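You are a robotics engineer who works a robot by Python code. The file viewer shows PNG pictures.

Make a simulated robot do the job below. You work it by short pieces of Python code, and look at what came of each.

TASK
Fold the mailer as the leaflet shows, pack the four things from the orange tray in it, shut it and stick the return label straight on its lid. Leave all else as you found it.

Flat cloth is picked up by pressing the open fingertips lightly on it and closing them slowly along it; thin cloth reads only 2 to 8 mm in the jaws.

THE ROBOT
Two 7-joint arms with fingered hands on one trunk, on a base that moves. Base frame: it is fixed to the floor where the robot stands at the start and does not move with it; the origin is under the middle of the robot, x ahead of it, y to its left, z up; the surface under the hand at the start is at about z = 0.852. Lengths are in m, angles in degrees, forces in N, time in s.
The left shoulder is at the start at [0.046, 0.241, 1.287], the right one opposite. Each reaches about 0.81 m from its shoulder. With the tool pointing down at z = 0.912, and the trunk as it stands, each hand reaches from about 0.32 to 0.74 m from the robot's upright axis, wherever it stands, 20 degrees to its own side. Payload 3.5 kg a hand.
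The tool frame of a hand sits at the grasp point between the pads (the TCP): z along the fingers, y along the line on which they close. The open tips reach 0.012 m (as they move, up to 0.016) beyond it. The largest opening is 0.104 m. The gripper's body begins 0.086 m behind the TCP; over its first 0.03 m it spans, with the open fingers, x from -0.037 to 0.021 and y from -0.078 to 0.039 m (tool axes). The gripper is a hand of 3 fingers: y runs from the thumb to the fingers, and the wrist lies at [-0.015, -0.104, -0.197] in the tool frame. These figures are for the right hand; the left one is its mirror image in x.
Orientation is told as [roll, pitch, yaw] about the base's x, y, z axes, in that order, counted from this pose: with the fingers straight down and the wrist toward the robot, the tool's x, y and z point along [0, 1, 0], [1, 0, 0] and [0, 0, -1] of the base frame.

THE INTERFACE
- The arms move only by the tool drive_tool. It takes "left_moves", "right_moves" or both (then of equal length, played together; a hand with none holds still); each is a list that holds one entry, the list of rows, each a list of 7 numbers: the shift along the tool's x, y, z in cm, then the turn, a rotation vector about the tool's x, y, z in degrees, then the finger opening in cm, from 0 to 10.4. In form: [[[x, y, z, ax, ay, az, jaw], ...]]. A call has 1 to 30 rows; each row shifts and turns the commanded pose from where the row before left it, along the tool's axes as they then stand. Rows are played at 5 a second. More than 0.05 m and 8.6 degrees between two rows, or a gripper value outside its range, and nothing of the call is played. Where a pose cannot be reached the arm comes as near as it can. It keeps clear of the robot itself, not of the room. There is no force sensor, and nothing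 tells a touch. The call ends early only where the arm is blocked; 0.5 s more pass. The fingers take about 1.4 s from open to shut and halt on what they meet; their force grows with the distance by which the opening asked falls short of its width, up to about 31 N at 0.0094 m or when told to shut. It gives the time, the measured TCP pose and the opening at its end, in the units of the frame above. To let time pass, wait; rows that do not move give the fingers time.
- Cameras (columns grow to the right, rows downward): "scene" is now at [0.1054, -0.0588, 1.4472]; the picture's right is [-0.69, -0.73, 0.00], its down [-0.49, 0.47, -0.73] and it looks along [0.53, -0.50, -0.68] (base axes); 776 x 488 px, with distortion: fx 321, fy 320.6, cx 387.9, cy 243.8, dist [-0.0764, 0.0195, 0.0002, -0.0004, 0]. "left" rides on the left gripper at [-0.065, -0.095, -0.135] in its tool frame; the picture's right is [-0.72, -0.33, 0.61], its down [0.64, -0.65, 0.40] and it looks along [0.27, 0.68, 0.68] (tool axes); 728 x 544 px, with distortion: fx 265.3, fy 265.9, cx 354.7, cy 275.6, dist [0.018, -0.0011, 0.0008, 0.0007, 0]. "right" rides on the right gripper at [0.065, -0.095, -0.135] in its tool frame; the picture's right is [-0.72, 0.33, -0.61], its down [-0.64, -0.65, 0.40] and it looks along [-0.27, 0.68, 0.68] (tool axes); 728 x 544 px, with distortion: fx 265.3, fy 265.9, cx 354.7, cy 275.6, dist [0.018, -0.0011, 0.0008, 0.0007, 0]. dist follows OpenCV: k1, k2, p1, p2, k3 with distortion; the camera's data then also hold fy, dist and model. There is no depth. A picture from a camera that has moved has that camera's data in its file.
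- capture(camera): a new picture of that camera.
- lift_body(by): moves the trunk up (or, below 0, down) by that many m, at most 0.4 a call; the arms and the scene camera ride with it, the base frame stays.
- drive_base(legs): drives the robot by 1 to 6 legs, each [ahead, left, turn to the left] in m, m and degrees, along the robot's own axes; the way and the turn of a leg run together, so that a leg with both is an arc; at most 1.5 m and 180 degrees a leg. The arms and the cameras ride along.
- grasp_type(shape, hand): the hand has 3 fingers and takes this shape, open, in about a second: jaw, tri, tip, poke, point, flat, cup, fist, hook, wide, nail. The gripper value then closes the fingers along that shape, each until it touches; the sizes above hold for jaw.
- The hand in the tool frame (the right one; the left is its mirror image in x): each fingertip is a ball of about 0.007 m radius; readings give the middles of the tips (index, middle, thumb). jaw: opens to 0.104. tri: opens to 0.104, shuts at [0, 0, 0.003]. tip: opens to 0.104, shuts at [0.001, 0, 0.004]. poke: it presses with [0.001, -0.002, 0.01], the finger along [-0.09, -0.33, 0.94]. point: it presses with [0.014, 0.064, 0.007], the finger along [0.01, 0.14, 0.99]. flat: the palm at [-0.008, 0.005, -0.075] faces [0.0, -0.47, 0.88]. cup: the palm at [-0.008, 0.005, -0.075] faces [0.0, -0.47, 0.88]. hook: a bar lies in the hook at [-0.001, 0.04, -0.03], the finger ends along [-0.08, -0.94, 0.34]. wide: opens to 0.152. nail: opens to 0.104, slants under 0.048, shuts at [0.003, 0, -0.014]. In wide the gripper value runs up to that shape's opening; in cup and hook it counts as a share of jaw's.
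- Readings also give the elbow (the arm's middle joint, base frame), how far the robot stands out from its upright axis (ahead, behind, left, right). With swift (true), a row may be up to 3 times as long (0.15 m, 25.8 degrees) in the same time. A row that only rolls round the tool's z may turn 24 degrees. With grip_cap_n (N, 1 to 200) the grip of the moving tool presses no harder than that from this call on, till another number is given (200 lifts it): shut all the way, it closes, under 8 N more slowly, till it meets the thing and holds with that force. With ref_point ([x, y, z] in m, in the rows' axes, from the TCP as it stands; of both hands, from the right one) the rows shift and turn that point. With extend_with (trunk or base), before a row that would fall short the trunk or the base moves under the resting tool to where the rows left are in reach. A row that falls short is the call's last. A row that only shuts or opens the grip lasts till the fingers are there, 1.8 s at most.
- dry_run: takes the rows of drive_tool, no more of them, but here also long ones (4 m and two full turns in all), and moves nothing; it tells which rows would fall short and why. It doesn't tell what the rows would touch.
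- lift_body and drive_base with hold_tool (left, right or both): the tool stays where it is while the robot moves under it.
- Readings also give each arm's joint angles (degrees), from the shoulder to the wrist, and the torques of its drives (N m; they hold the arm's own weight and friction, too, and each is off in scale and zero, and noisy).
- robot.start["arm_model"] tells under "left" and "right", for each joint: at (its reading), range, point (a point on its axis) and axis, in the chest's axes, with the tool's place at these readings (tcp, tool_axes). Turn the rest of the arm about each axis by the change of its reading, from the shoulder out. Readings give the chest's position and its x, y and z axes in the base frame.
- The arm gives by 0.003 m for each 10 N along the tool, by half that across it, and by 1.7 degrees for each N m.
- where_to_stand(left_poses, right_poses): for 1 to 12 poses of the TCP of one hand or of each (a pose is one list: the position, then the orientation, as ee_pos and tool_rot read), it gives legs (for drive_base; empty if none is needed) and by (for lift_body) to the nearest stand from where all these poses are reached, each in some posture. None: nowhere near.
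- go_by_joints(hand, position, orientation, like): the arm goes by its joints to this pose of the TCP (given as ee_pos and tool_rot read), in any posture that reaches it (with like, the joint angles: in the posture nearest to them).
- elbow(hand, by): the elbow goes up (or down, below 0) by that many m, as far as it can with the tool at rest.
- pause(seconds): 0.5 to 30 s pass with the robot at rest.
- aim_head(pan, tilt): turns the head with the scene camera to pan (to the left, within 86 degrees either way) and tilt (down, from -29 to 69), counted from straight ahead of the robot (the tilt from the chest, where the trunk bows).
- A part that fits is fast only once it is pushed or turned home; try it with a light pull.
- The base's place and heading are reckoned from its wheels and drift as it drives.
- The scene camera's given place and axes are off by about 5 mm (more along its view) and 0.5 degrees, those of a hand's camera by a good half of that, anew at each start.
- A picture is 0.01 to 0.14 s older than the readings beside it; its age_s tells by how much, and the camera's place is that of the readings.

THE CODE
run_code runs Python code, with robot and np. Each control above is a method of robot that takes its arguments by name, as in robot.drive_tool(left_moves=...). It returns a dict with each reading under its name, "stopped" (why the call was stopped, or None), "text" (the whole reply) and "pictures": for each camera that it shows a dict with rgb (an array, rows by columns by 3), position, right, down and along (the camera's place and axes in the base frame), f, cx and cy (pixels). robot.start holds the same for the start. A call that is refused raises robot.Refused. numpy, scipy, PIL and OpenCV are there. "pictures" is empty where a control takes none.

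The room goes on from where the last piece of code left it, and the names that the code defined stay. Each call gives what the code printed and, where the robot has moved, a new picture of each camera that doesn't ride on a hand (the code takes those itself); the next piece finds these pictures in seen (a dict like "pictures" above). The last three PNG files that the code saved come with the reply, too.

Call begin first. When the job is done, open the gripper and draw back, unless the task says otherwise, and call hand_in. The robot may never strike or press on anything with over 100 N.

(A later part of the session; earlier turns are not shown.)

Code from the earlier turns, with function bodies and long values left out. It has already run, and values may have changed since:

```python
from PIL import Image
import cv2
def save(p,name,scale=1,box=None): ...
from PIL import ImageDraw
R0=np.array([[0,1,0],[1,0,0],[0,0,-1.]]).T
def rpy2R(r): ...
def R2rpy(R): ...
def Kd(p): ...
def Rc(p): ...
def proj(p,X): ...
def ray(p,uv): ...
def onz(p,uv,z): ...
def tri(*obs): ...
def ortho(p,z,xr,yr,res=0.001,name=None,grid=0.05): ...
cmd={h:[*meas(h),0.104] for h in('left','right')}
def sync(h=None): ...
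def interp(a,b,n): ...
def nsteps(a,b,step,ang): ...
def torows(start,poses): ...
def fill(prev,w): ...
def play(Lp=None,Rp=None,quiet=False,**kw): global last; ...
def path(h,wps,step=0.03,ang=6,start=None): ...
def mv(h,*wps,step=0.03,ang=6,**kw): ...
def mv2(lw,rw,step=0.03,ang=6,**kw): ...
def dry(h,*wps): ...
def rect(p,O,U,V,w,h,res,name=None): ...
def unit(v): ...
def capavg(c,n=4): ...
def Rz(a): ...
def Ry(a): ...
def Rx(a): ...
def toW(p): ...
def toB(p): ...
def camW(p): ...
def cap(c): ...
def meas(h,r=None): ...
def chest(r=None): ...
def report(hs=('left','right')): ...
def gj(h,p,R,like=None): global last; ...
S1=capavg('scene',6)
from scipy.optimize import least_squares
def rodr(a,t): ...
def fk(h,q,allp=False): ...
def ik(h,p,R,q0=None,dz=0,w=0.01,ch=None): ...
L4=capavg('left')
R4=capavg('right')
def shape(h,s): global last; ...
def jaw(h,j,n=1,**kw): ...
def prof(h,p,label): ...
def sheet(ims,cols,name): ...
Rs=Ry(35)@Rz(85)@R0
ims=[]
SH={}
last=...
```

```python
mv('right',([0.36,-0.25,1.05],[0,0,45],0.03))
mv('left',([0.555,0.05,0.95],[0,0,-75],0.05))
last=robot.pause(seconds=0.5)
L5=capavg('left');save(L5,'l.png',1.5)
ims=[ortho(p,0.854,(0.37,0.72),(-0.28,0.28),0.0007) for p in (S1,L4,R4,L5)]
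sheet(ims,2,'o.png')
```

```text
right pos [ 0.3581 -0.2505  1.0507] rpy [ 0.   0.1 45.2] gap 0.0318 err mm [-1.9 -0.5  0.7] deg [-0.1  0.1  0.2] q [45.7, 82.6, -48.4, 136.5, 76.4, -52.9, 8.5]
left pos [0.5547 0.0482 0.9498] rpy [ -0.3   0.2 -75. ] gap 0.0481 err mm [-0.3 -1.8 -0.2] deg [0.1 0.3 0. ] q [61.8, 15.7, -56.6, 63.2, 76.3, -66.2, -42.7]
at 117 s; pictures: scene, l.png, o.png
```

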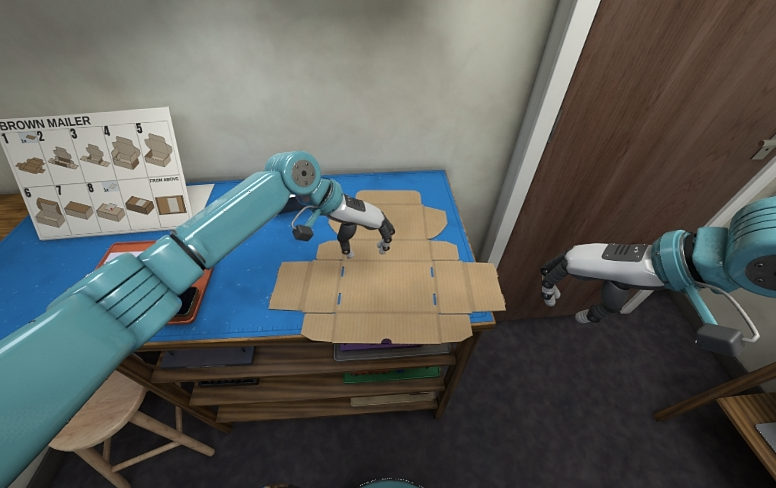

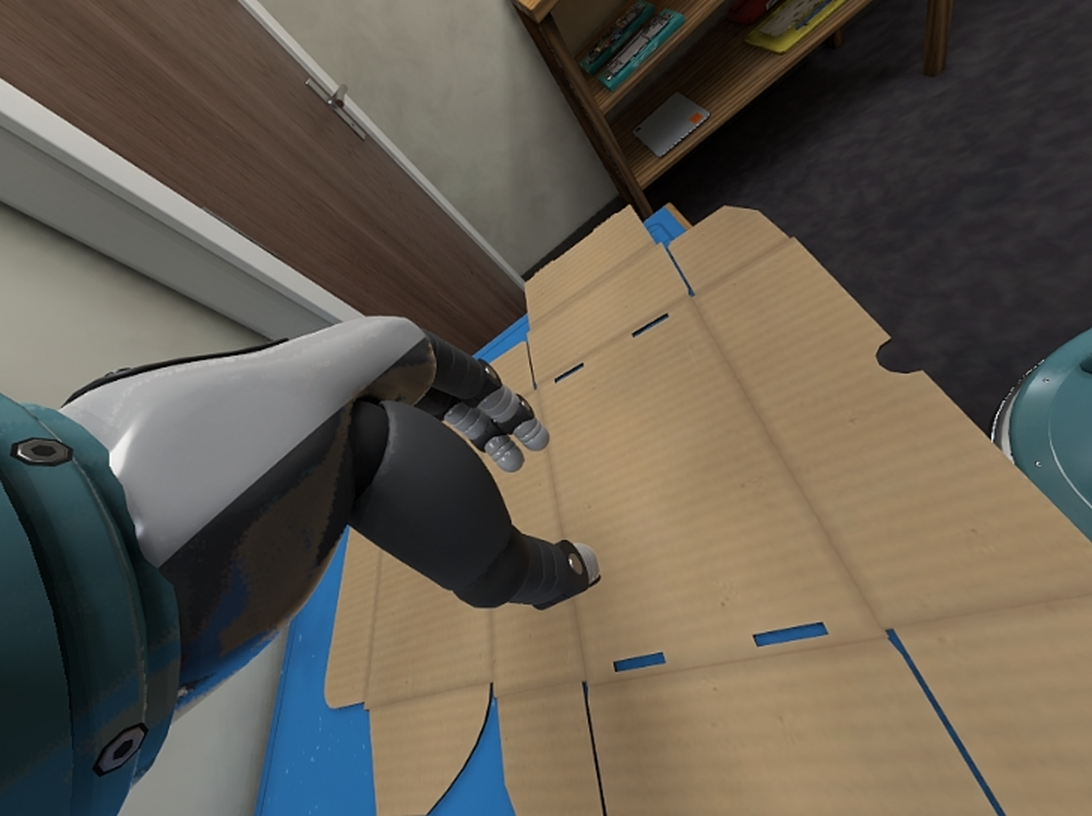

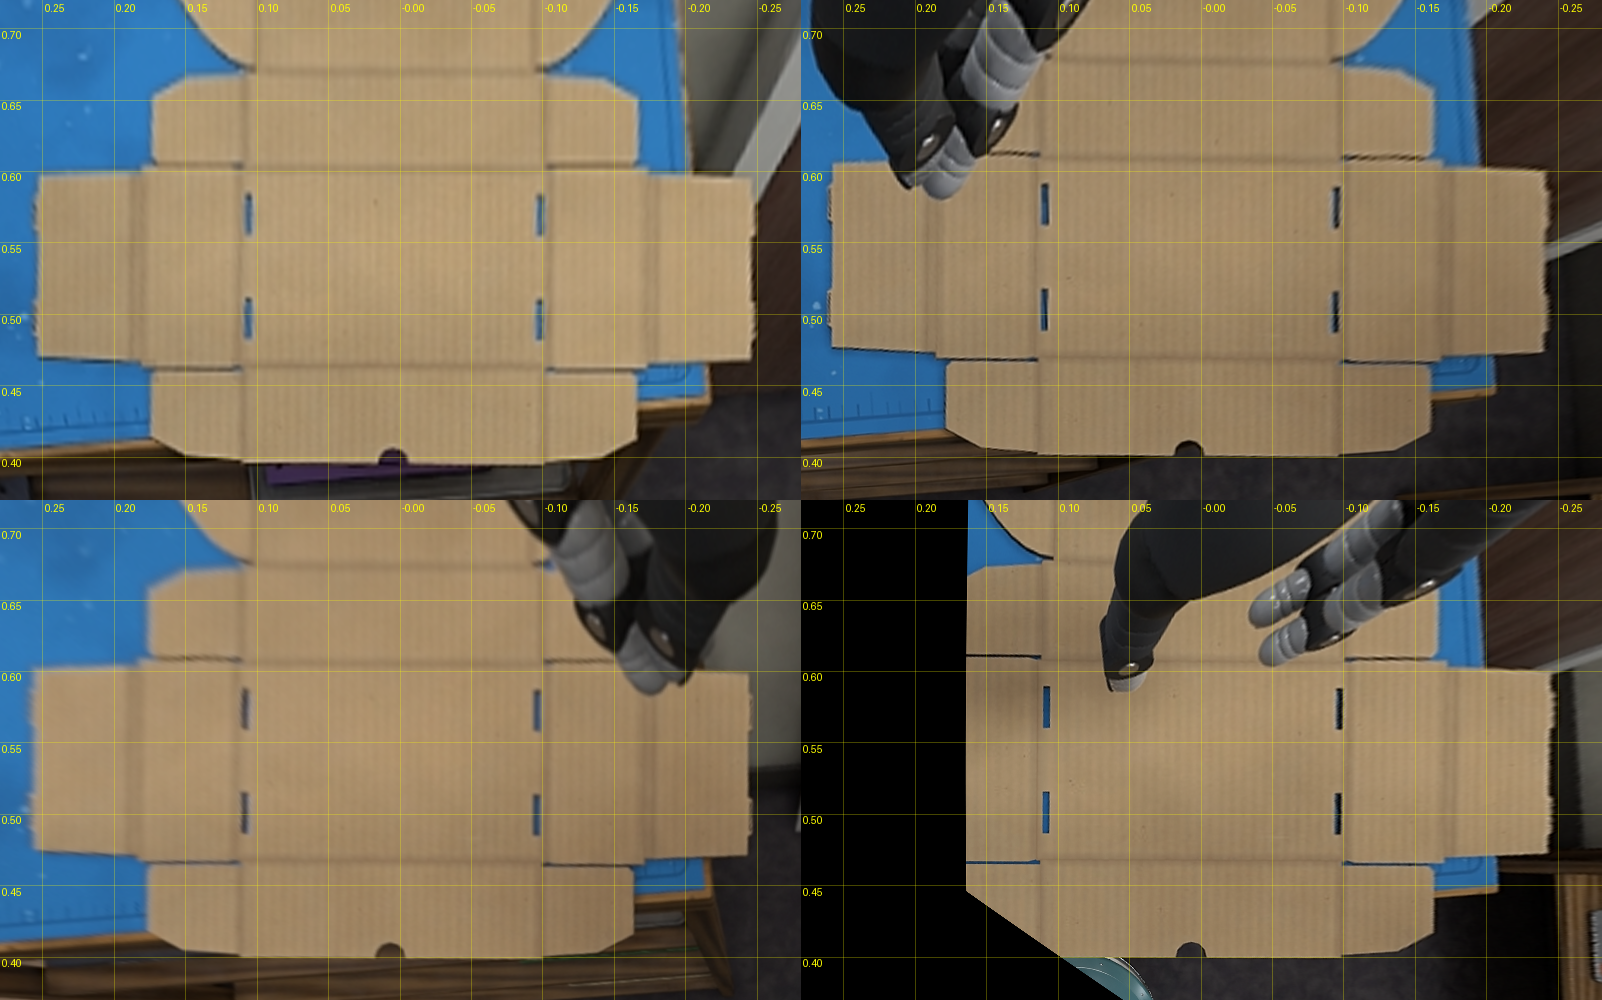

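```python
SOFF=np.array([0.004,0.0025,0])
def cap(c):
    p=camW(robot.capture(camera=c)['pictures'][c])
    if c=='scene': p['position']=p['position']+SOFF
    return p
def tips(h):
    p,R=meas(h); return p+np.array(last[h+'_fingertips'])@R.T
def tq(h): return np.array(last[h+'_joint torques'])
mv('left',([0.56,0.04,0.875],[0,0,-80],0.05))
for z in [0.871,0.868,0.866,0.864,0.863,0.862]:
    mv('left',([0.56,0.04,z],),quiet=True); last=robot.pause(seconds=0.5)
    print(z,meas('left')[0],tips('left')[:,2],last['left_fingertips'],tq('left'))
```

```text
left pos [0.5604 0.0373 0.8756] rpy [  0.    0.  -80.2] gap 0.0481 err mm [ 0.4 -2.7  0.6] deg [ 0.   0.  -0.2] q [59.9, 6.3, -55.5, 41.3, 79.4, -61.6, -63.4]
0.871 [0.5607 0.0384 0.8722] [0.8682 0.8682 0.8685] [[-0.0067, 0.0319, 0.004], [0.0111, 0.0321, 0.004], [-0.0002, -0.0329, 0.0037]] [15.57 -0.65  3.45  4.42  0.42  0.13 -0.07]
0.868 [0.5609 0.037  0.8675] [0.8635 0.8636 0.8637] [[-0.0067, 0.0319, 0.004], [0.0111, 0.0321, 0.004], [-0.0002, -0.0329, 0.0037]] [14.93 -0.24  3.05  4.16  0.43 -0.03 -0.04]
0.866 [0.5609 0.0366 0.8672] [0.8633 0.8637 0.8634] [[-0.0067, 0.0319, 0.004], [0.0113, 0.0322, 0.0036], [-0.0002, -0.0329, 0.0037]] [13.64 -0.78  2.51  3.35  0.03  0.09 -0.03]
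0.864 [0.5613 0.0366 0.8671] [0.8638 0.8637 0.8632] [[-0.0062, 0.0327, 0.0035], [0.0113, 0.0322, 0.0036], [-0.0002, -0.0329, 0.0037]] [12.9  -0.15  2.02  2.27 -0.23  0.01 -0.11]
0.863 [0.5612 0.0387 0.8663] [0.8623 0.8633 0.8625] [[-0.0064, 0.0318, 0.0041], [0.012, 0.0332, 0.0031], [-0.0002, -0.0329, 0.0037]] [11.95 -0.75  1.26  2.18 -0.16 -0.17 -0.1 ]
0.862 [0.5614 0.0382 0.8665] [0.8623 0.8622 0.8622] [[-0.006, 0.0344, 0.0041], [0.0107, 0.0312, 0.0043], [-0.0003, -0.0331, 0.0044]] [ 9.71  0.17  1.02  1.28 -0.58 -0.18 -0.13]
at 124 s; pictures: scene
```

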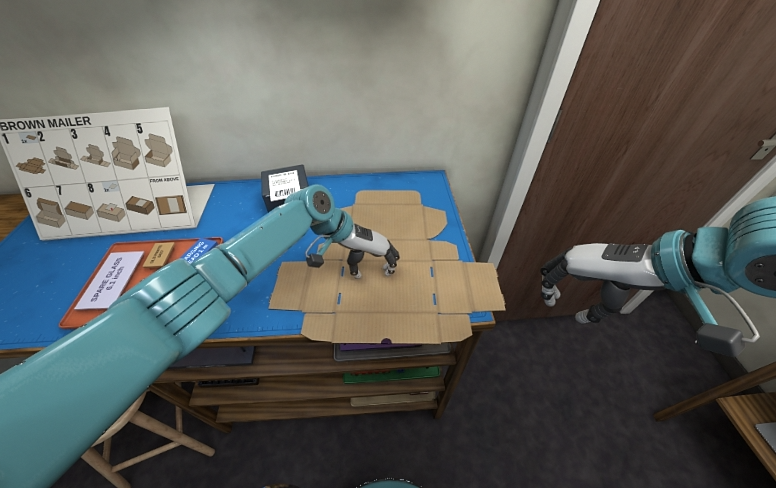

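```python
def force(h,t0,t1=None):
    c,C=chest(); P,T,pts,axs=fk(h,last[h+'_joint angles'],True)
    J=np.array([np.cross(a,P-p) for a,p in zip(axs,pts)]); t1=tq(h) if t1 is None else t1
    Wt=1/np.array([.5,.5,.35,.3,.12,.12,.08])
    return -(C@np.linalg.lstsq(J*Wt[:,None],(t1-t0)*Wt,rcond=None)[0])
print(force('left',np.array([15.2,-0.45,3.25,4.3,0.42,0.05,-0.05])))
mv('left',([0.56,0.04,0.8635],),quiet=True)
def mir(h,t): t=np.array(t,float); return t*[-1,1,1] if h=='left' else t
def at(h,t,X,R):
    R=np.array(R) if np.ndim(R)==2 else rpy2R(R)
    return (np.array(X,float)-R@mir(h,t),R)
TFLAT=[0,0.10,-0.021]
shape('right','flat')
Rf=rpy2R([0,-30,30])
p,_=at('right',TFLAT,[0.412,-0.07,0.838],Rf); print(p,ik('right',p,Rf))
w1=at('right',TFLAT,[0.36,-0.10,0.95],Rf);w2=at('right',TFLAT,[0.36,-0.10,0.838],Rf)
dry('right',w1,w2,(p,Rf))
```

```text
[-0.6237  0.5485 11.7459]
right flat [[0.0119, 0.0936, -0.0212], [-0.0105, 0.1022, -0.0173], [0.0461, 0.054, -0.0461]] 0.096
[ 0.3461 -0.1081  0.7698] (array([-13.,  26., -34.,  98., -60.,  -7.,  74.]), np.float64(0.0), np.float64(0.0), array([-0.01, -0.36,  1.01]))
every row is in reach
right fingertips at the last pose, as now bent (base frame): [[0.067, -0.59, 0.836], [0.078, -0.613, 0.836], [0.02, -0.557, 0.837]]
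at 125 s; pictures: scene
```

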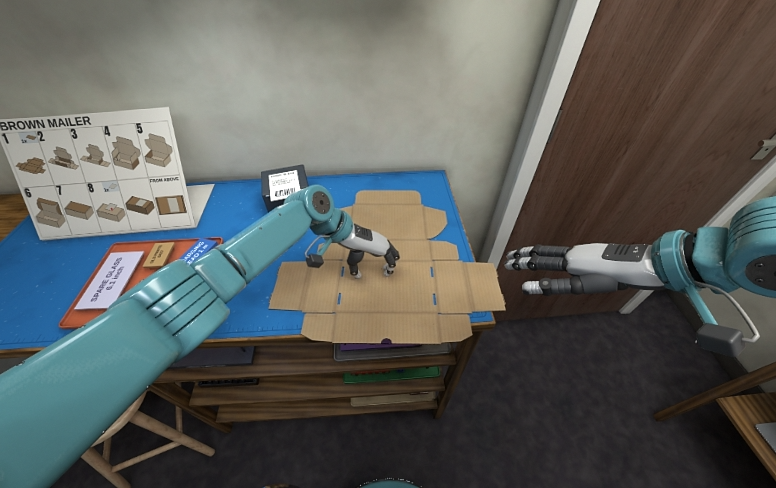

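```python
mv('right',w1,w2,at('right',TFLAT,[0.385,-0.07,0.838],Rf))
last=robot.pause(seconds=0.5); print(tips('right'))
R6=capavg('right',2);save(R6,'r.png',1.5)
L6=capavg('left',2);save(L6,'l.png',1.5)
```

```text
right pos [ 0.3187 -0.1087  0.7721] rpy [  0.2 -29.8  30. ] gap 0.0001 err mm [-0.4 -0.7  2.3] deg [0.1 0.3 0.1] q [-7.2, 37.4, -51.7, 101.0, -76.7, -21.7, 100.6]
[[ 0.3748 -0.0635  0.8412]
 [ 0.3959 -0.0777  0.8426]
 [ 0.3215 -0.0613  0.8415]]
at 129 s; pictures: scene, r.png, l.png
```

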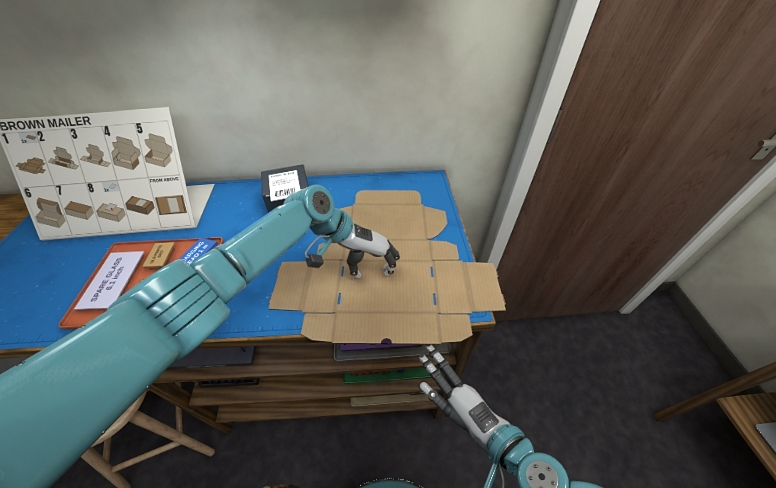

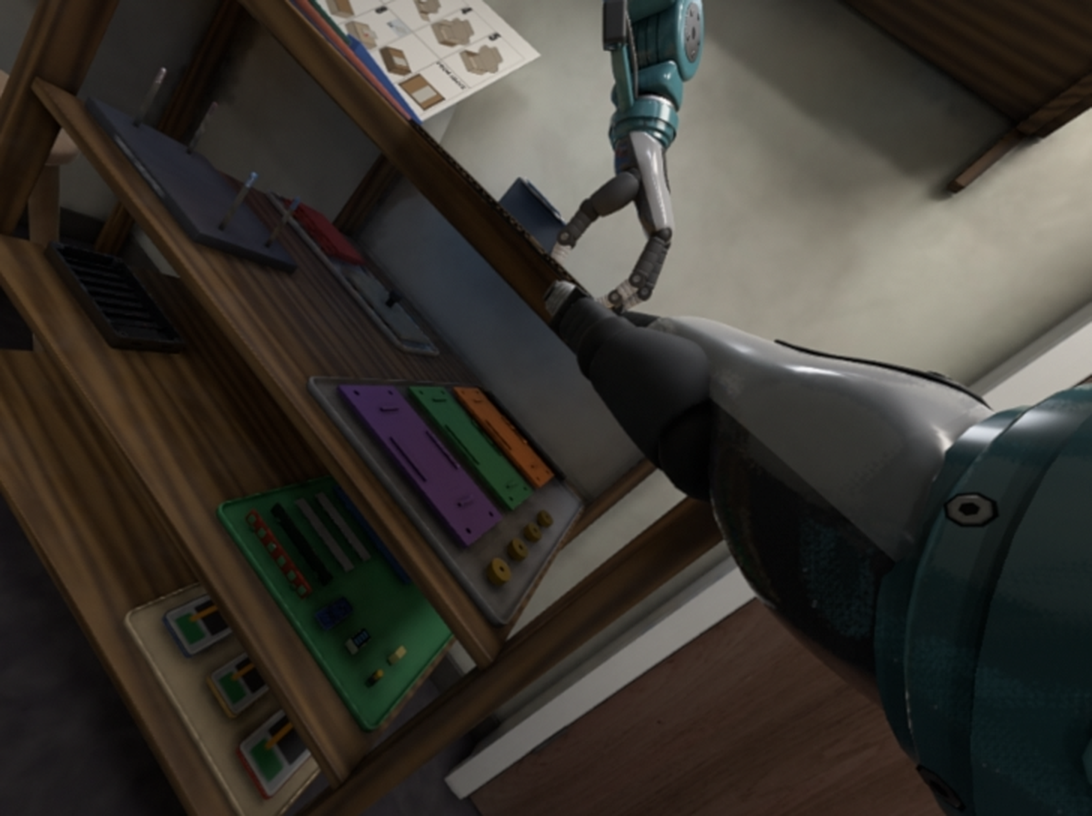

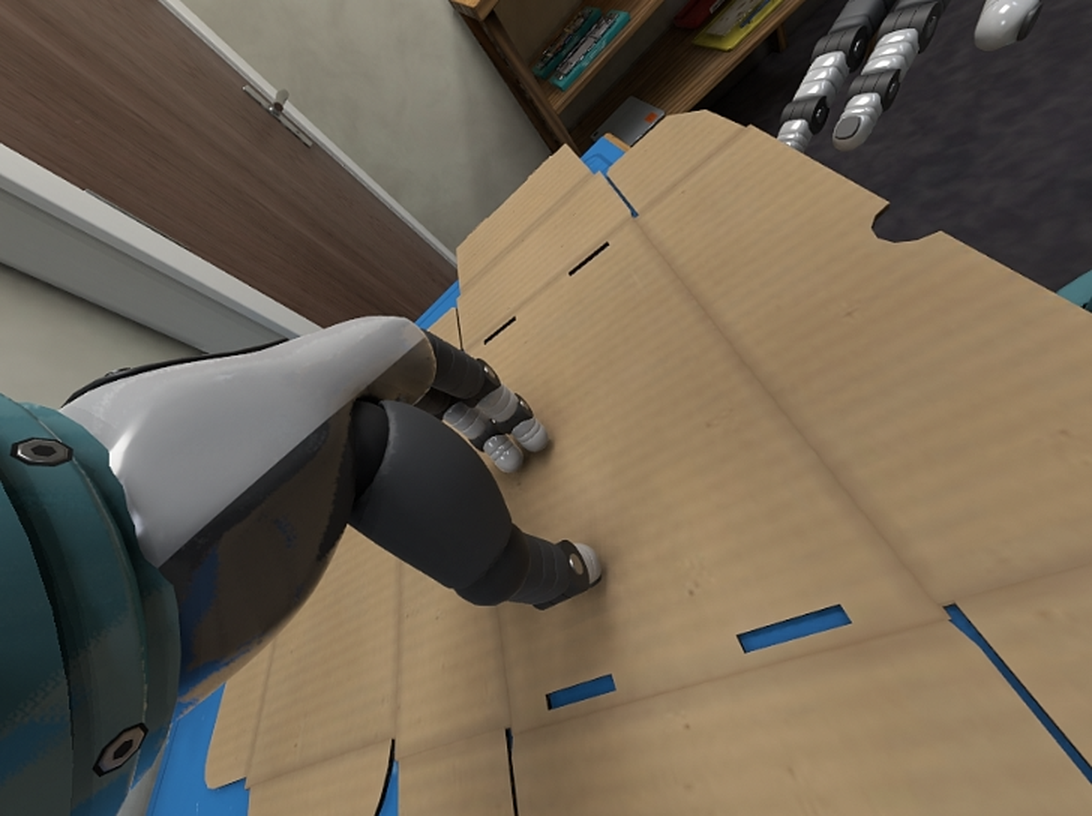

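```python
TM=np.array(last['right_fingertips'][1]); print(TM)
ZC=0.855
def arcF(th,r,y,off=0.009,hx=0.468):
    t=np.radians(th); return np.array([hx-r*np.cos(t)-off*np.sin(t),y,ZC+r*np.sin(t)-off*np.cos(t)])
mv('right',at('right',TM,[0.414,-0.075,0.838],Rf),step=0.01)
mv('right',*[at('right',TM,arcF(t,0.052,-0.075),Rf) for t in range(0,91,10)],step=0.012)
last=robot.pause(seconds=0.5); print(tips('right'))
a=cap('left'); a2=cap('scene')
mv('right',at('right',TM,arcF(90,0.052,-0.075)+[-0.08,0,0.0],Rf),step=0.015)
last=robot.pause(seconds=1)
b=cap('left')
sheet([Image.fromarray(a['rgb']),Image.fromarray(b['rgb'])],2,'l.png'); save(a2,'s.png',3,(230,170,560,400))
```

```text
[-0.0115  0.1066 -0.0201]
right pos [ 0.3356 -0.1063  0.7687] rpy [  0.2 -29.8  29.9] gap 0.0001 err mm [-1.4 -0.1  1.4] deg [ 0.1  0.3 -0. ] q [-4.6, 35.9, -51.5, 98.6, -74.6, -20.1, 99.4]
right pos [ 0.3793 -0.1073  0.8339] rpy [  0.1 -29.7  29.9] gap 0.0001 err mm [-2.7 -1.1 -2.4] deg [-0.1  0.3 -0.1] q [8.0, 43.7, -59.2, 110.5, -44.1, -28.3, 79.4]
[[ 0.4351 -0.0601  0.9044]
 [ 0.4549 -0.0737  0.9138]
 [ 0.3817 -0.0581  0.9046]]
right pos [ 0.3005 -0.1054  0.8373] rpy [ -0.1 -30.   30. ] gap 0.0001 err mm [-1.5  0.8  1. ] deg [-0.1 -0.  -0. ] q [-6.3, 46.1, -57.3, 118.4, -58.9, -32.0, 84.5]
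at 136 s; pictures: scene, l.png, s.png
```

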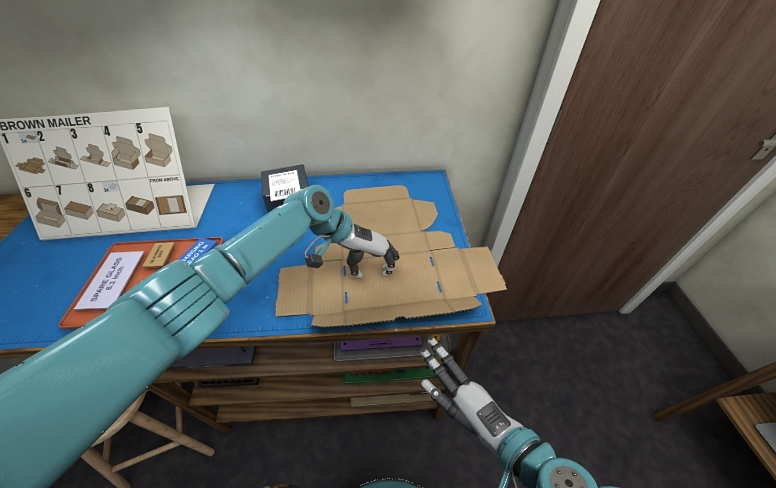

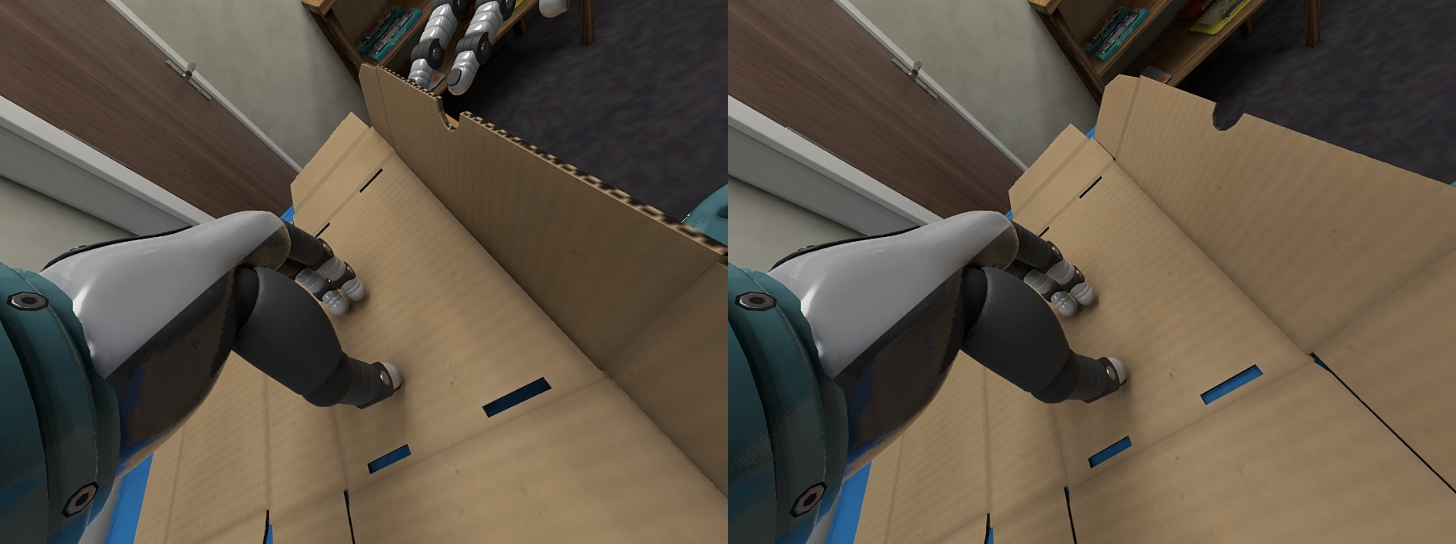

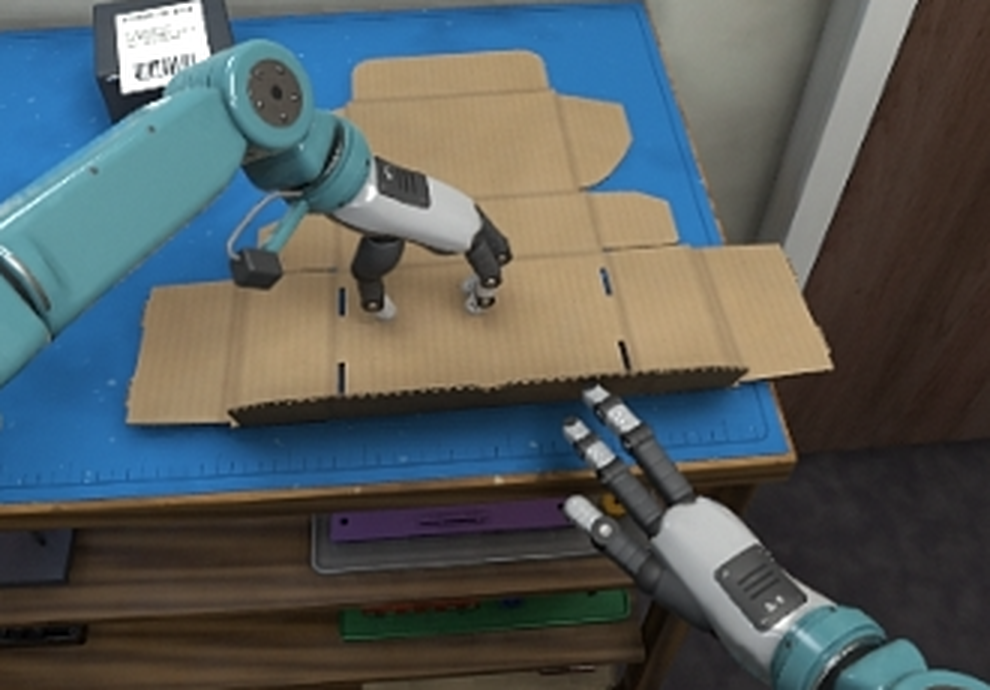

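```python
ortho(L5,0.855,(0.39,0.69),(-0.26,0.17),0.0003,'o.png',grid=0.02)
ortho(L4,0.855,(0.39,0.62),(0.0,0.28),0.00025,'o2.png',grid=0.02)
S1c=dict(S1);S1c['position']=S1['position']+SOFF
ortho(S1c,0.855,(0.58,0.89),(-0.19,0.20),0.0003,'o3.png',grid=0.02)
```

```text
at 136 s; pictures: o.png, o2.png, o3.png
```

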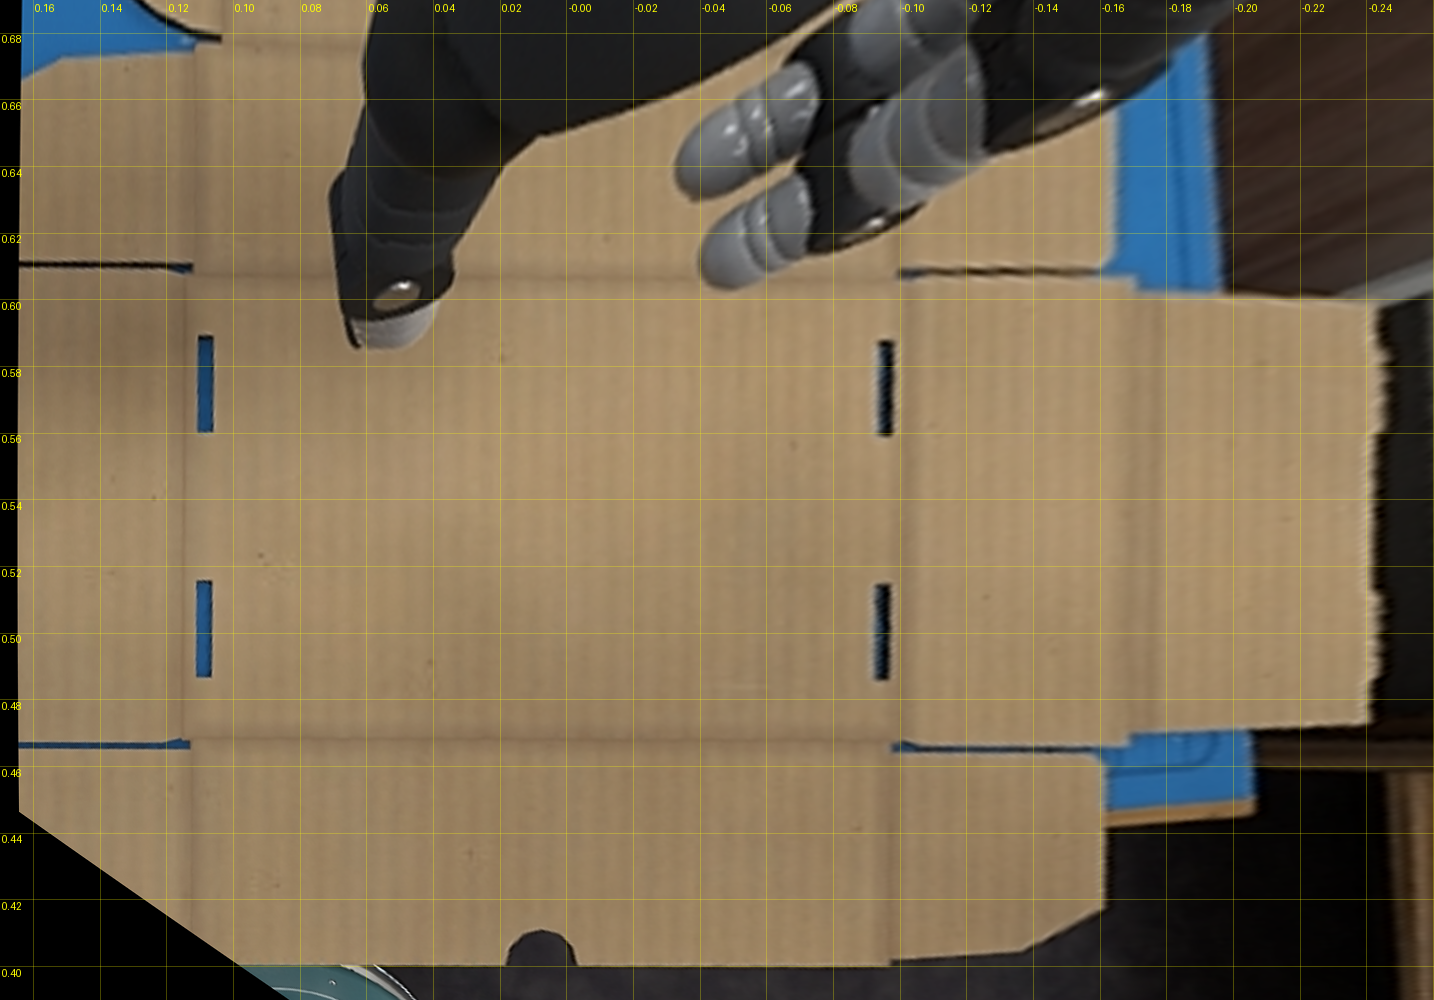

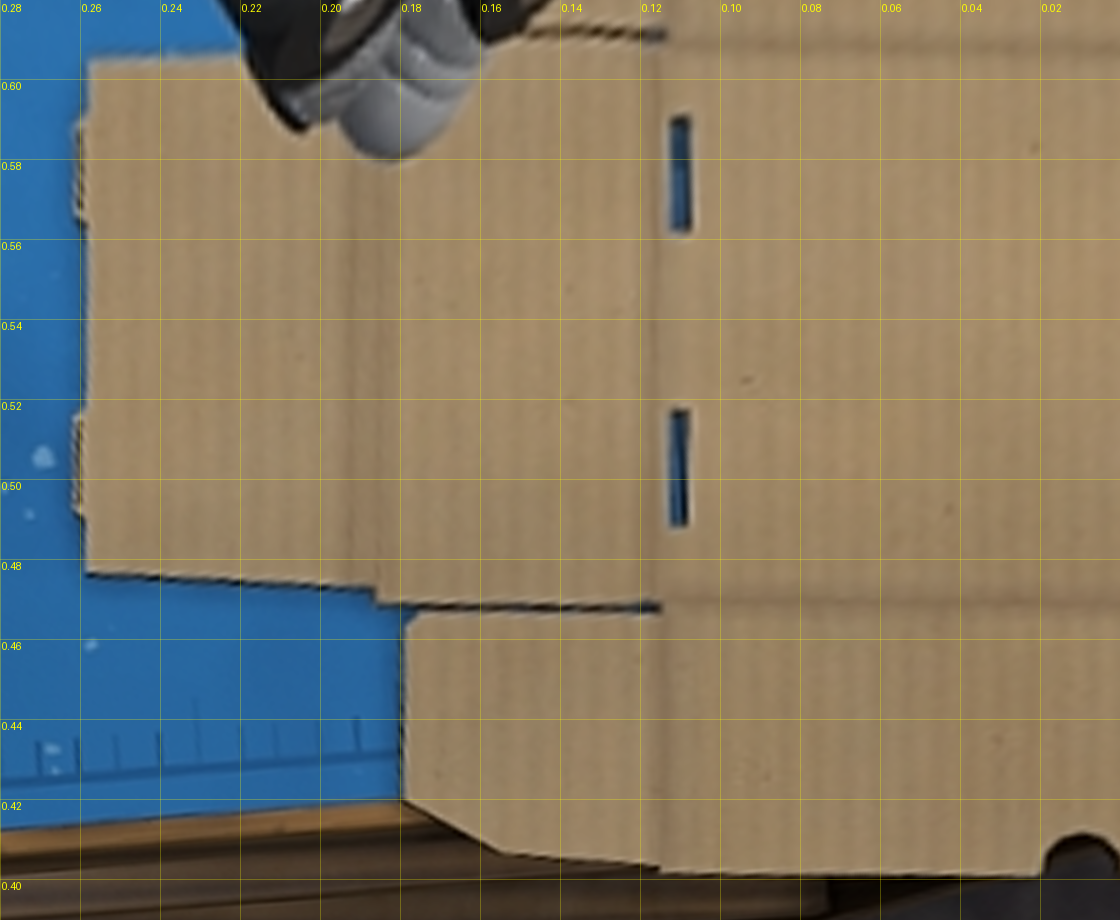

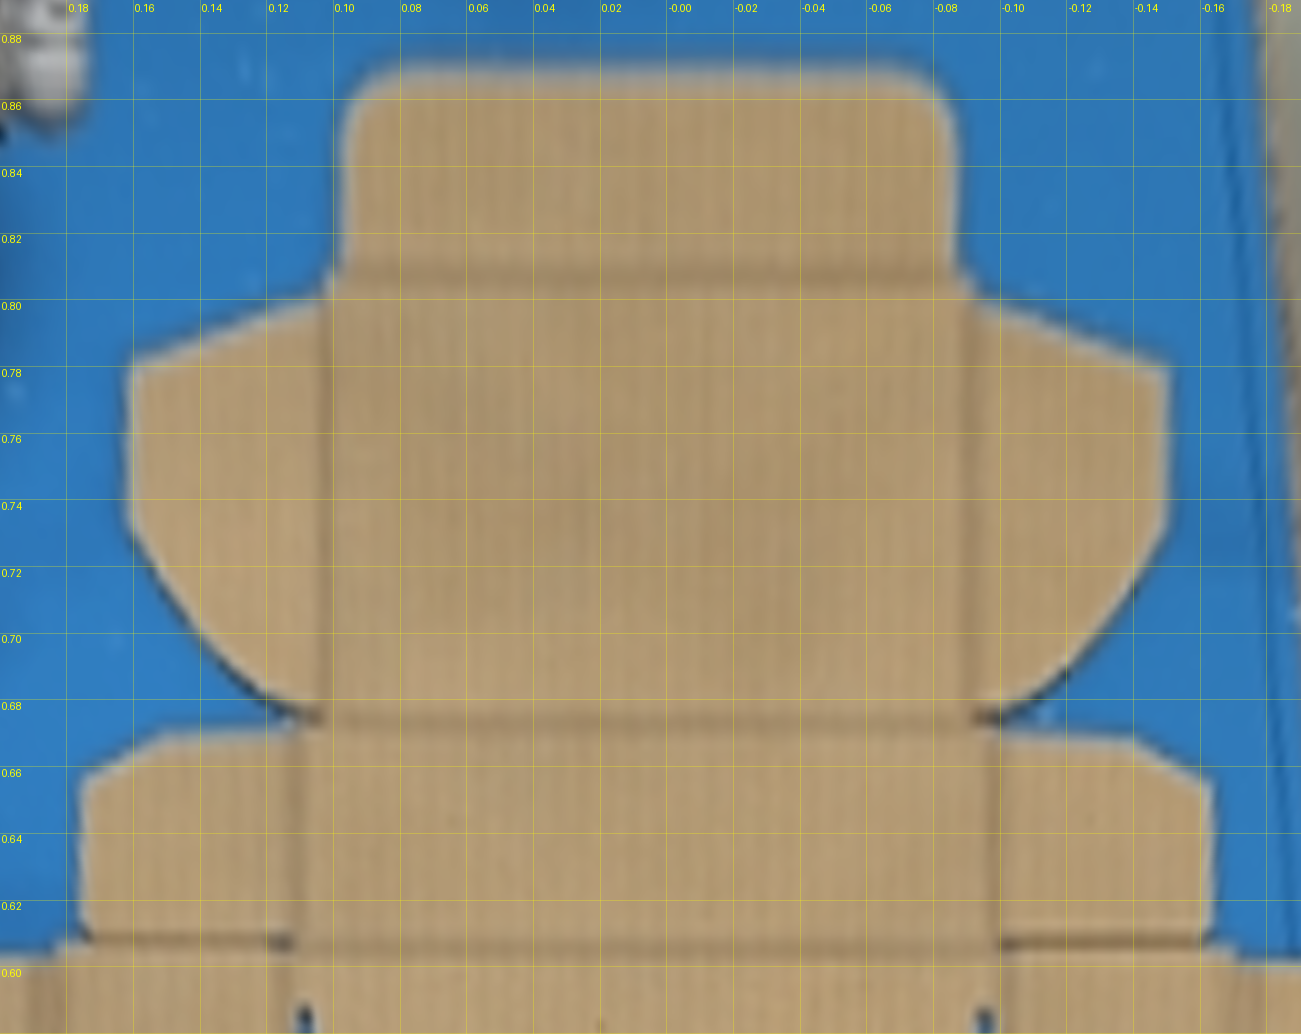

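```python
from matplotlib.path import Path as MPath
```

```text
Traceback (most recent call last):
  File "code22", line 2, in <module>
    from matplotlib.path import Path as MPath
ModuleNotFoundError: No module named 'matplotlib'
at 136 s; pictures: none, as the robot has not moved
```

```python
PAN={}
def addp(n,par,hp,out,poly):
    out=np.array([*out,0.]); PAN[n]=dict(par=par,hp=np.array([*hp,0.])/1000,ax=np.cross(out,[0,0,1.]),poly=np.array([[*q,0.] for q in poly])/1000)
addp('base',None,(0,0),(1,0),[(-69.3,-108.3),(69.3,-108.3),(69.3,108.3),(-69.3,108.3)])
addp('F','base',(-69.3,0),(-1,0),[(-69.3,-105.3),(-69.3,105.3),(-137,105.3),(-137,10.5),(-129.5,7.4),(-126.5,0),(-129.5,-7.4),(-137,-10.5),(-137,-105.3)])
addp('B','base',(69.3,0),(1,0),[(69.3,-105.3),(69.3,105.3),(137,105.3),(137,-105.3)])
addp('lid','B',(137,0),(1,0),[(137,-97),(137,97),(270.5,97),(270.5,-97)])
addp('T','lid',(270.5,0),(1,0),[(270.5,-92.5),(270.5,92.5),(315,92.5),(327.7,87.2),(333,74.5),(333,-74.5),(327.7,-87.2),(315,-92.5)])
for s,k in((1,'L'),(-1,'R')):
    ear=[(71.7,105.3),(71.7,165),(75,169),(119.5,169),(132.5,144),(135.5,105.3)]
    addp('eF'+k,'F',(0,s*105.3),(0,s),[(-u,s*v) for u,v in ear]); addp('eB'+k,'B',(0,s*105.3),(0,s),[(u,s*v) for u,v in ear])
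    addp('d'+k,'lid',(0,s*97),(0,s),[(u,s*v) for u,v in[(139.5,97),(143,110),(152,124),(165,136),(180,147),(195,156),(243,156),(263.5,97)]])
    addp('o'+k,'base',(0,s*108.3),(0,s),[(u,s*v) for u,v in[(-70,108.3),(-70.5,177),(70.5,177),(70,108.3)]])
    addp('s'+k,'o'+k,(0,s*177),(0,s),[(u,s*v) for u,v in[(-66.5,177),(-66.3,183.5),(66.3,183.5),(66.5,177)]])
    addp('i'+k,'s'+k,(0,s*183.5),(0,s),[(u,s*v) for u,v in[(-66.3,183.5),(-63.5,249.5),(-50,249.5),(-48,253),(-25,253),(-23,249.5),(23,249.5),(25,253),(48,253),(50,249.5),(63.5,249.5),(66.3,183.5)]])
SLOTS=[np.array([[a*36.6+du,s*102+dv,0] for du,dv in((-14.4,-2.4),(14.4,-2.4),(14.4,2.4),(-14.4,2.4))])/1000 for a in(1,-1) for s in(1,-1)]
ST=dict(x=0.5372,y=0.007,z=0.855,yaw=-0.3,rx=0,ry=0,**{n:0. for n in PAN if n!='base'})
def frames(st):
    Fm={'base':(Rz(st['yaw'])@Ry(st['ry'])@Rx(st['rx']),np.array([st['x'],st['y'],st['z']]))}
    for n,p in PAN.items():
        if n=='base': continue
        R,t=Fm[p['par']];Q=rodr(p['ax'],np.radians(st[n])); Fm[n]=(R@Q,t+R@(p['hp']-Q@p['hp']))
    return Fm
def pt(n,u,v,w=0,st=None,**kw):
    R,t=frames({**(st or ST),**kw})[n]; return R@(np.array([u,v,w])/1000)+t
def inpoly(P,poly):
    x,y=P[:,0],P[:,1];ins=np.zeros(len(P),bool)
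    for a,b in zip(poly,np.roll(poly,-1,0)):
        ins^=((a[1]>y)!=(b[1]>y))&(x<(b[0]-a[0])*(y-a[1])/(b[1]-a[1]+1e-12)+a[0])
    return ins
def visible(cam,X,Fm):
    o=np.array(cam['position']);vis=np.ones(len(X),bool);D=np.linalg.norm(X-o,axis=1)
    for n,(R,t) in Fm.items():
        ol=R.T@(o-t);Xl=(X-t)@R;s=ol[2]/(ol[2]-Xl[:,2]+1e-12);H=ol+(Xl-ol)*s[:,None]
        vis&=~((s>0)&((1-s)*D>0.002)&inpoly(H,PAN[n]['poly']))
    return vis
EDG=[]
for n,p in PAN.items():
    for poly in [p['poly']]+(SLOTS if n=='base' else []):
        for a,b in zip(poly,np.roll(poly,-1,0)):
            l=np.linalg.norm(b-a);k=max(1,int(l/0.004))
            for i in range(k):
                q=a+(b-a)*(i+.5)/k
                cre=[m for m,pp in PAN.items() if m!='base' and (m==n or pp['par']==n) and np.linalg.norm(np.cross(q-pp['hp'],pp['ax']))<2e-4]
                EDG.append((n,q,(b-a)/l,bool(cre)))
EN=np.array([e[0] for e in EDG]);EP=np.array([e[1] for e in EDG]);ED=np.array([e[2] for e in EDG]);EC=np.array([e[3] for e in EDG]);EI={n:np.where(EN==n)[0] for n in PAN}
def epts(st):
    Fm=frames(st);X=np.zeros_like(EP);D=X.copy()
    for n,(R,t) in Fm.items(): X[EI[n]]=EP[EI[n]]@R.T+t;D[EI[n]]=ED[EI[n]]@R.T
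    return X,D,Fm
def overlay(cam,st=None,scale=2,box=None,name=None,extra=None,ticks=True):
    X,D,Fm=epts(st or ST);v=visible(cam,X,Fm);uv=proj(cam,X);H,W=cam['rgb'].shape[:2]
    if box is None:
        ok=uv[:,0]>-1000;lo=np.clip(uv[ok].min(0)-20,0,[W,H]);hi=np.clip(uv[ok].max(0)+20,0,[W,H]);box=[int(a) for a in(*lo,*hi)]
    if scale is None: scale=min(1000/(box[2]-box[0]),750/(box[3]-box[1]))
    im=Image.fromarray(cam['rgb']).crop(box);im=im.resize((int(im.width*scale),int(im.height*scale)),Image.LANCZOS);d=ImageDraw.Draw(im)
    for q,c in zip((uv[v]+0.5-box[:2])*scale,EC[v]): d.rectangle([q[0]-.6,q[1]-.6,q[0]+.6,q[1]+.6],fill=(0,255,255) if c else (255,0,0))
    if extra is not None:
        for q in (proj(cam,np.array(extra).reshape(-1,3))+0.5-box[:2])*scale: d.ellipse([q[0]-3,q[1]-3,q[0]+3,q[1]+3],outline=(0,255,0))
    if name: im.save(name)
    return im
def fit(cams,keys,st=None,rng=(10,6,3,2),pr=True,only=None):
    st=dict(st or ST);sc=np.array([0.001 if k in'xyz' else 1. for k in keys])
    ims=[cv2.GaussianBlur(c['rgb'].astype(np.float32),(0,0),0.7) for c in cams]
    for rg in rng:
        X,D,Fm=epts(st);obs=[]
        for c,im in zip(cams,ims):
            uv=proj(c,X);t=proj(c,X+D*1e-3)-uv;H,W=im.shape[:2]
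            ok=visible(c,X,Fm)&~EC&(uv[:,0]>rg+2)&(uv[:,0]<W-rg-3)&(uv[:,1]>rg+2)&(uv[:,1]<H-rg-3)
            if only: ok&=np.isin(EN,only)
            idx=np.where(ok)[0]
            if not len(idx): continue
            n=np.c_[-t[idx,1],t[idx,0]];n/=np.linalg.norm(n,axis=1)[:,None]+1e-9
            s=np.arange(-rg-1.5,rg+1.6,0.5);G=(uv[idx,None]+s[None,:,None]*n[:,None]).astype(np.float32)
            v=cv2.remap(im,G[...,0],G[...,1],cv2.INTER_LINEAR);A=v[:,:-6];B=v[:,6:];ss=s[3:-3]
            def card(a): return (a[...,0]>1.06*a[...,1])&(a[...,0]<1.45*a[...,1])&(a[...,1]>1.12*a[...,2])&(a[...,0]>45)
            def robo(a): return ((a[...,2]>a[...,0]*1.25)&(a[...,1]>a[...,2]*0.87))
            g=np.linalg.norm(v[:,4:-2]-v[:,2:-4],axis=2)*((card(A)&~robo(B))|(card(B)&~robo(A)));g=np.sqrt(g)*np.exp(-(ss/rg)**2*0.5)
            j=g.argmax(1);gm=g.max(1);k=gm>2.8
            obs.append((c,idx[k],uv[idx[k]]+ss[j[k],None]*n[k],n[k]))
        x0=np.array([st[k] for k in keys])/sc
        def f(x):
            X,_,_=epts({**st,**dict(zip(keys,x*sc))})
            return np.concatenate([((proj(c,X[i])-q)*n).sum(1) for c,i,q,n in obs]+[0.05*(x-x0)])
        r=least_squares(f,x0,loss='cauchy',f_scale=max(0.7,rg/4),max_nfev=15);st.update(zip(keys,[float(a) for a in r.x*sc]))
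    if pr: print({k:round(st[k],4 if k in 'xyz' else 1) for k in keys},'n',len(r.fun),'med',np.median(abs(r.fun)).round(2))
    return st
print('flat check'); fit([L4,R4,L5],['x','y','z','yaw'],rng=(4,3,2)); fit([S1c],['x','y','yaw'],rng=(4,3,2))
Sx=capavg('scene',3);Lx=capavg('left',2)
ST.update(yaw=6,F=45)
ST=fit([Sx,Lx],['x','y','yaw','F'],rng=(15,10,6,3,2))
overlay(Sx,scale=None,name='s.png');overlay(Lx,scale=None,name='l.png')
```

```text
flat check
{'x': 0.5377, 'y': 0.0067, 'z': 0.8546, 'yaw': -0.4} n 1463 med 0.49
{'x': 0.5366, 'y': 0.0067, 'yaw': -0.3} n 642 med 0.02
{'x': 0.5549, 'y': -0.0016, 'yaw': 7.9, 'F': 35.0} n 871 med 0.48
at 136 s; pictures: s.png, l.png
```

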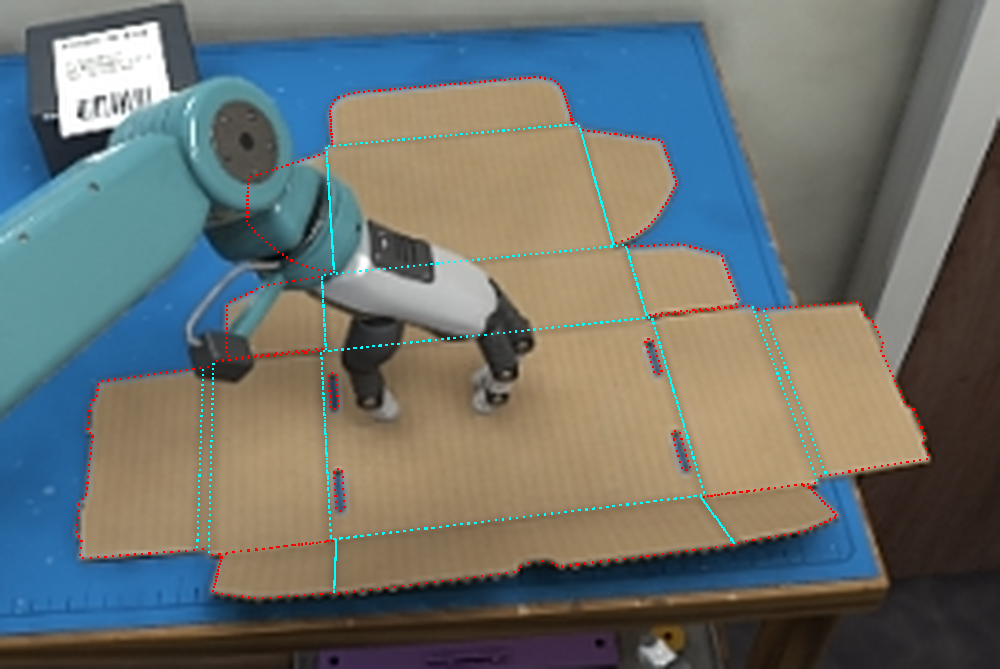

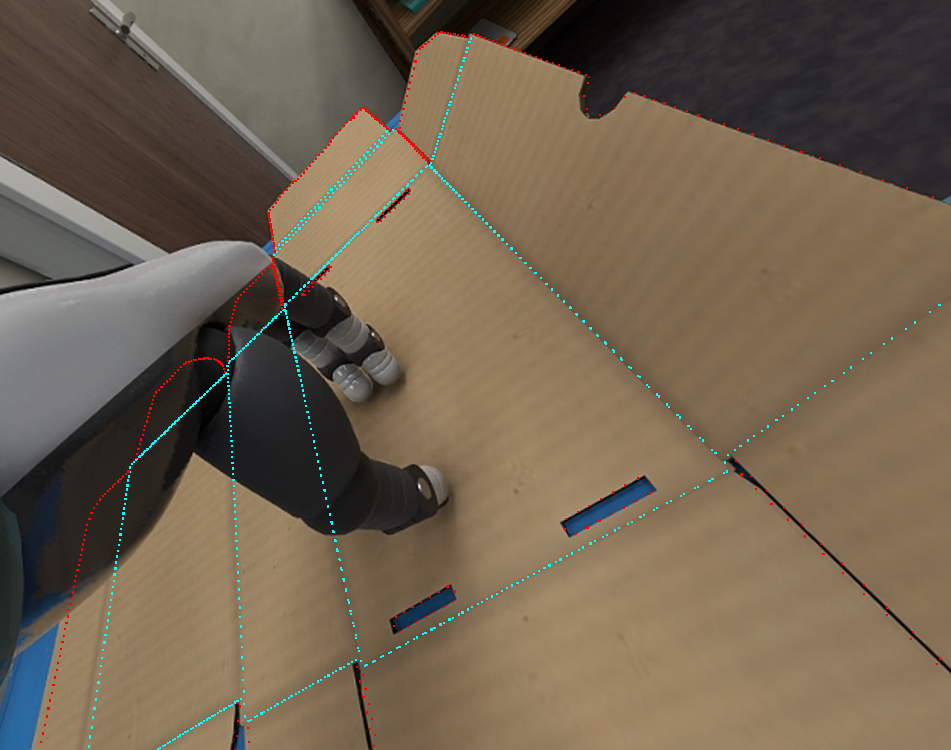

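```python
st=fit([a,a2],['x','y','yaw','F'],st={**ST,'F':70},rng=(15,10,6,3,2))
overlay(a,st,scale=None,name='l.png')
report(); print(tq('left'),force('left',np.array([15.2,-0.45,3.25,4.3,0.42,0.05,-0.05])),tips('left'),chest())
```

```text
Traceback (most recent call last):
  File "code24", line 2, in <module>
    st=fit([a,a2],['x','y','yaw','F'],st={**ST,'F':70},rng=(15,10,6,3,2))
  File "code23", line 65, in fit
    ims=[cv2.GaussianBlur(c['rgb'].astype(np.float32),(0,0),0.7) for c in cams]
                          ~^^^^^^^
IndexError: only integers, slices (`:`), ellipsis (`...`), numpy.newaxis (`None`) and integer or boolean arrays are valid indices
at 136 s; pictures: none, as the robot has not moved
```

```python
st=fit([a2],['x','y','yaw','F'],st={**ST,'F':70},rng=(8,6,3,2))
overlay(a2,st,scale=None,name='l.png')
report(); print(tq('left'),force('left',np.array([15.2,-0.45,3.25,4.3,0.42,0.05,-0.05])),tips('left'),chest())
```

```text
{'x': 0.5499, 'y': 0.0006, 'yaw': 5.4, 'F': 73.2} n 498 med 0.49
left pos [0.5611 0.0377 0.8675] rpy [  0.   -0.2 -80. ] gap 0.0455 err mm [ 1.1 -2.3  4. ] deg [-0.2 -0.   0. ] q [59.7, 5.4, -55.0, 38.9, 79.6, -60.8, -65.4]
right pos [ 0.3008 -0.1054  0.8372] rpy [ -0.1 -30.   30. ] gap 0.0001 err mm [-1.2  0.8  0.9] deg [-0.1 -0.  -0. ] q [-6.2, 46.1, -57.3, 118.4, -58.8, -32.0, 84.4]
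[10.99  0.06  1.53  2.63 -0.23 -0.01 -0.05] [-0.6571  1.0884  8.6109] [[0.5597 0.0096 0.8633]
 [0.5776 0.008  0.8643]
 [0.556  0.0673 0.865 ]] (array([ 0.0259, -0.0002,  1.2876]), array([[ 0.9976, -0.0017,  0.0703],
       [ 0.0018,  1.    ,  0.0001],
       [-0.0703,  0.    ,  0.9975]]))
at 136 s; pictures: l.png
```

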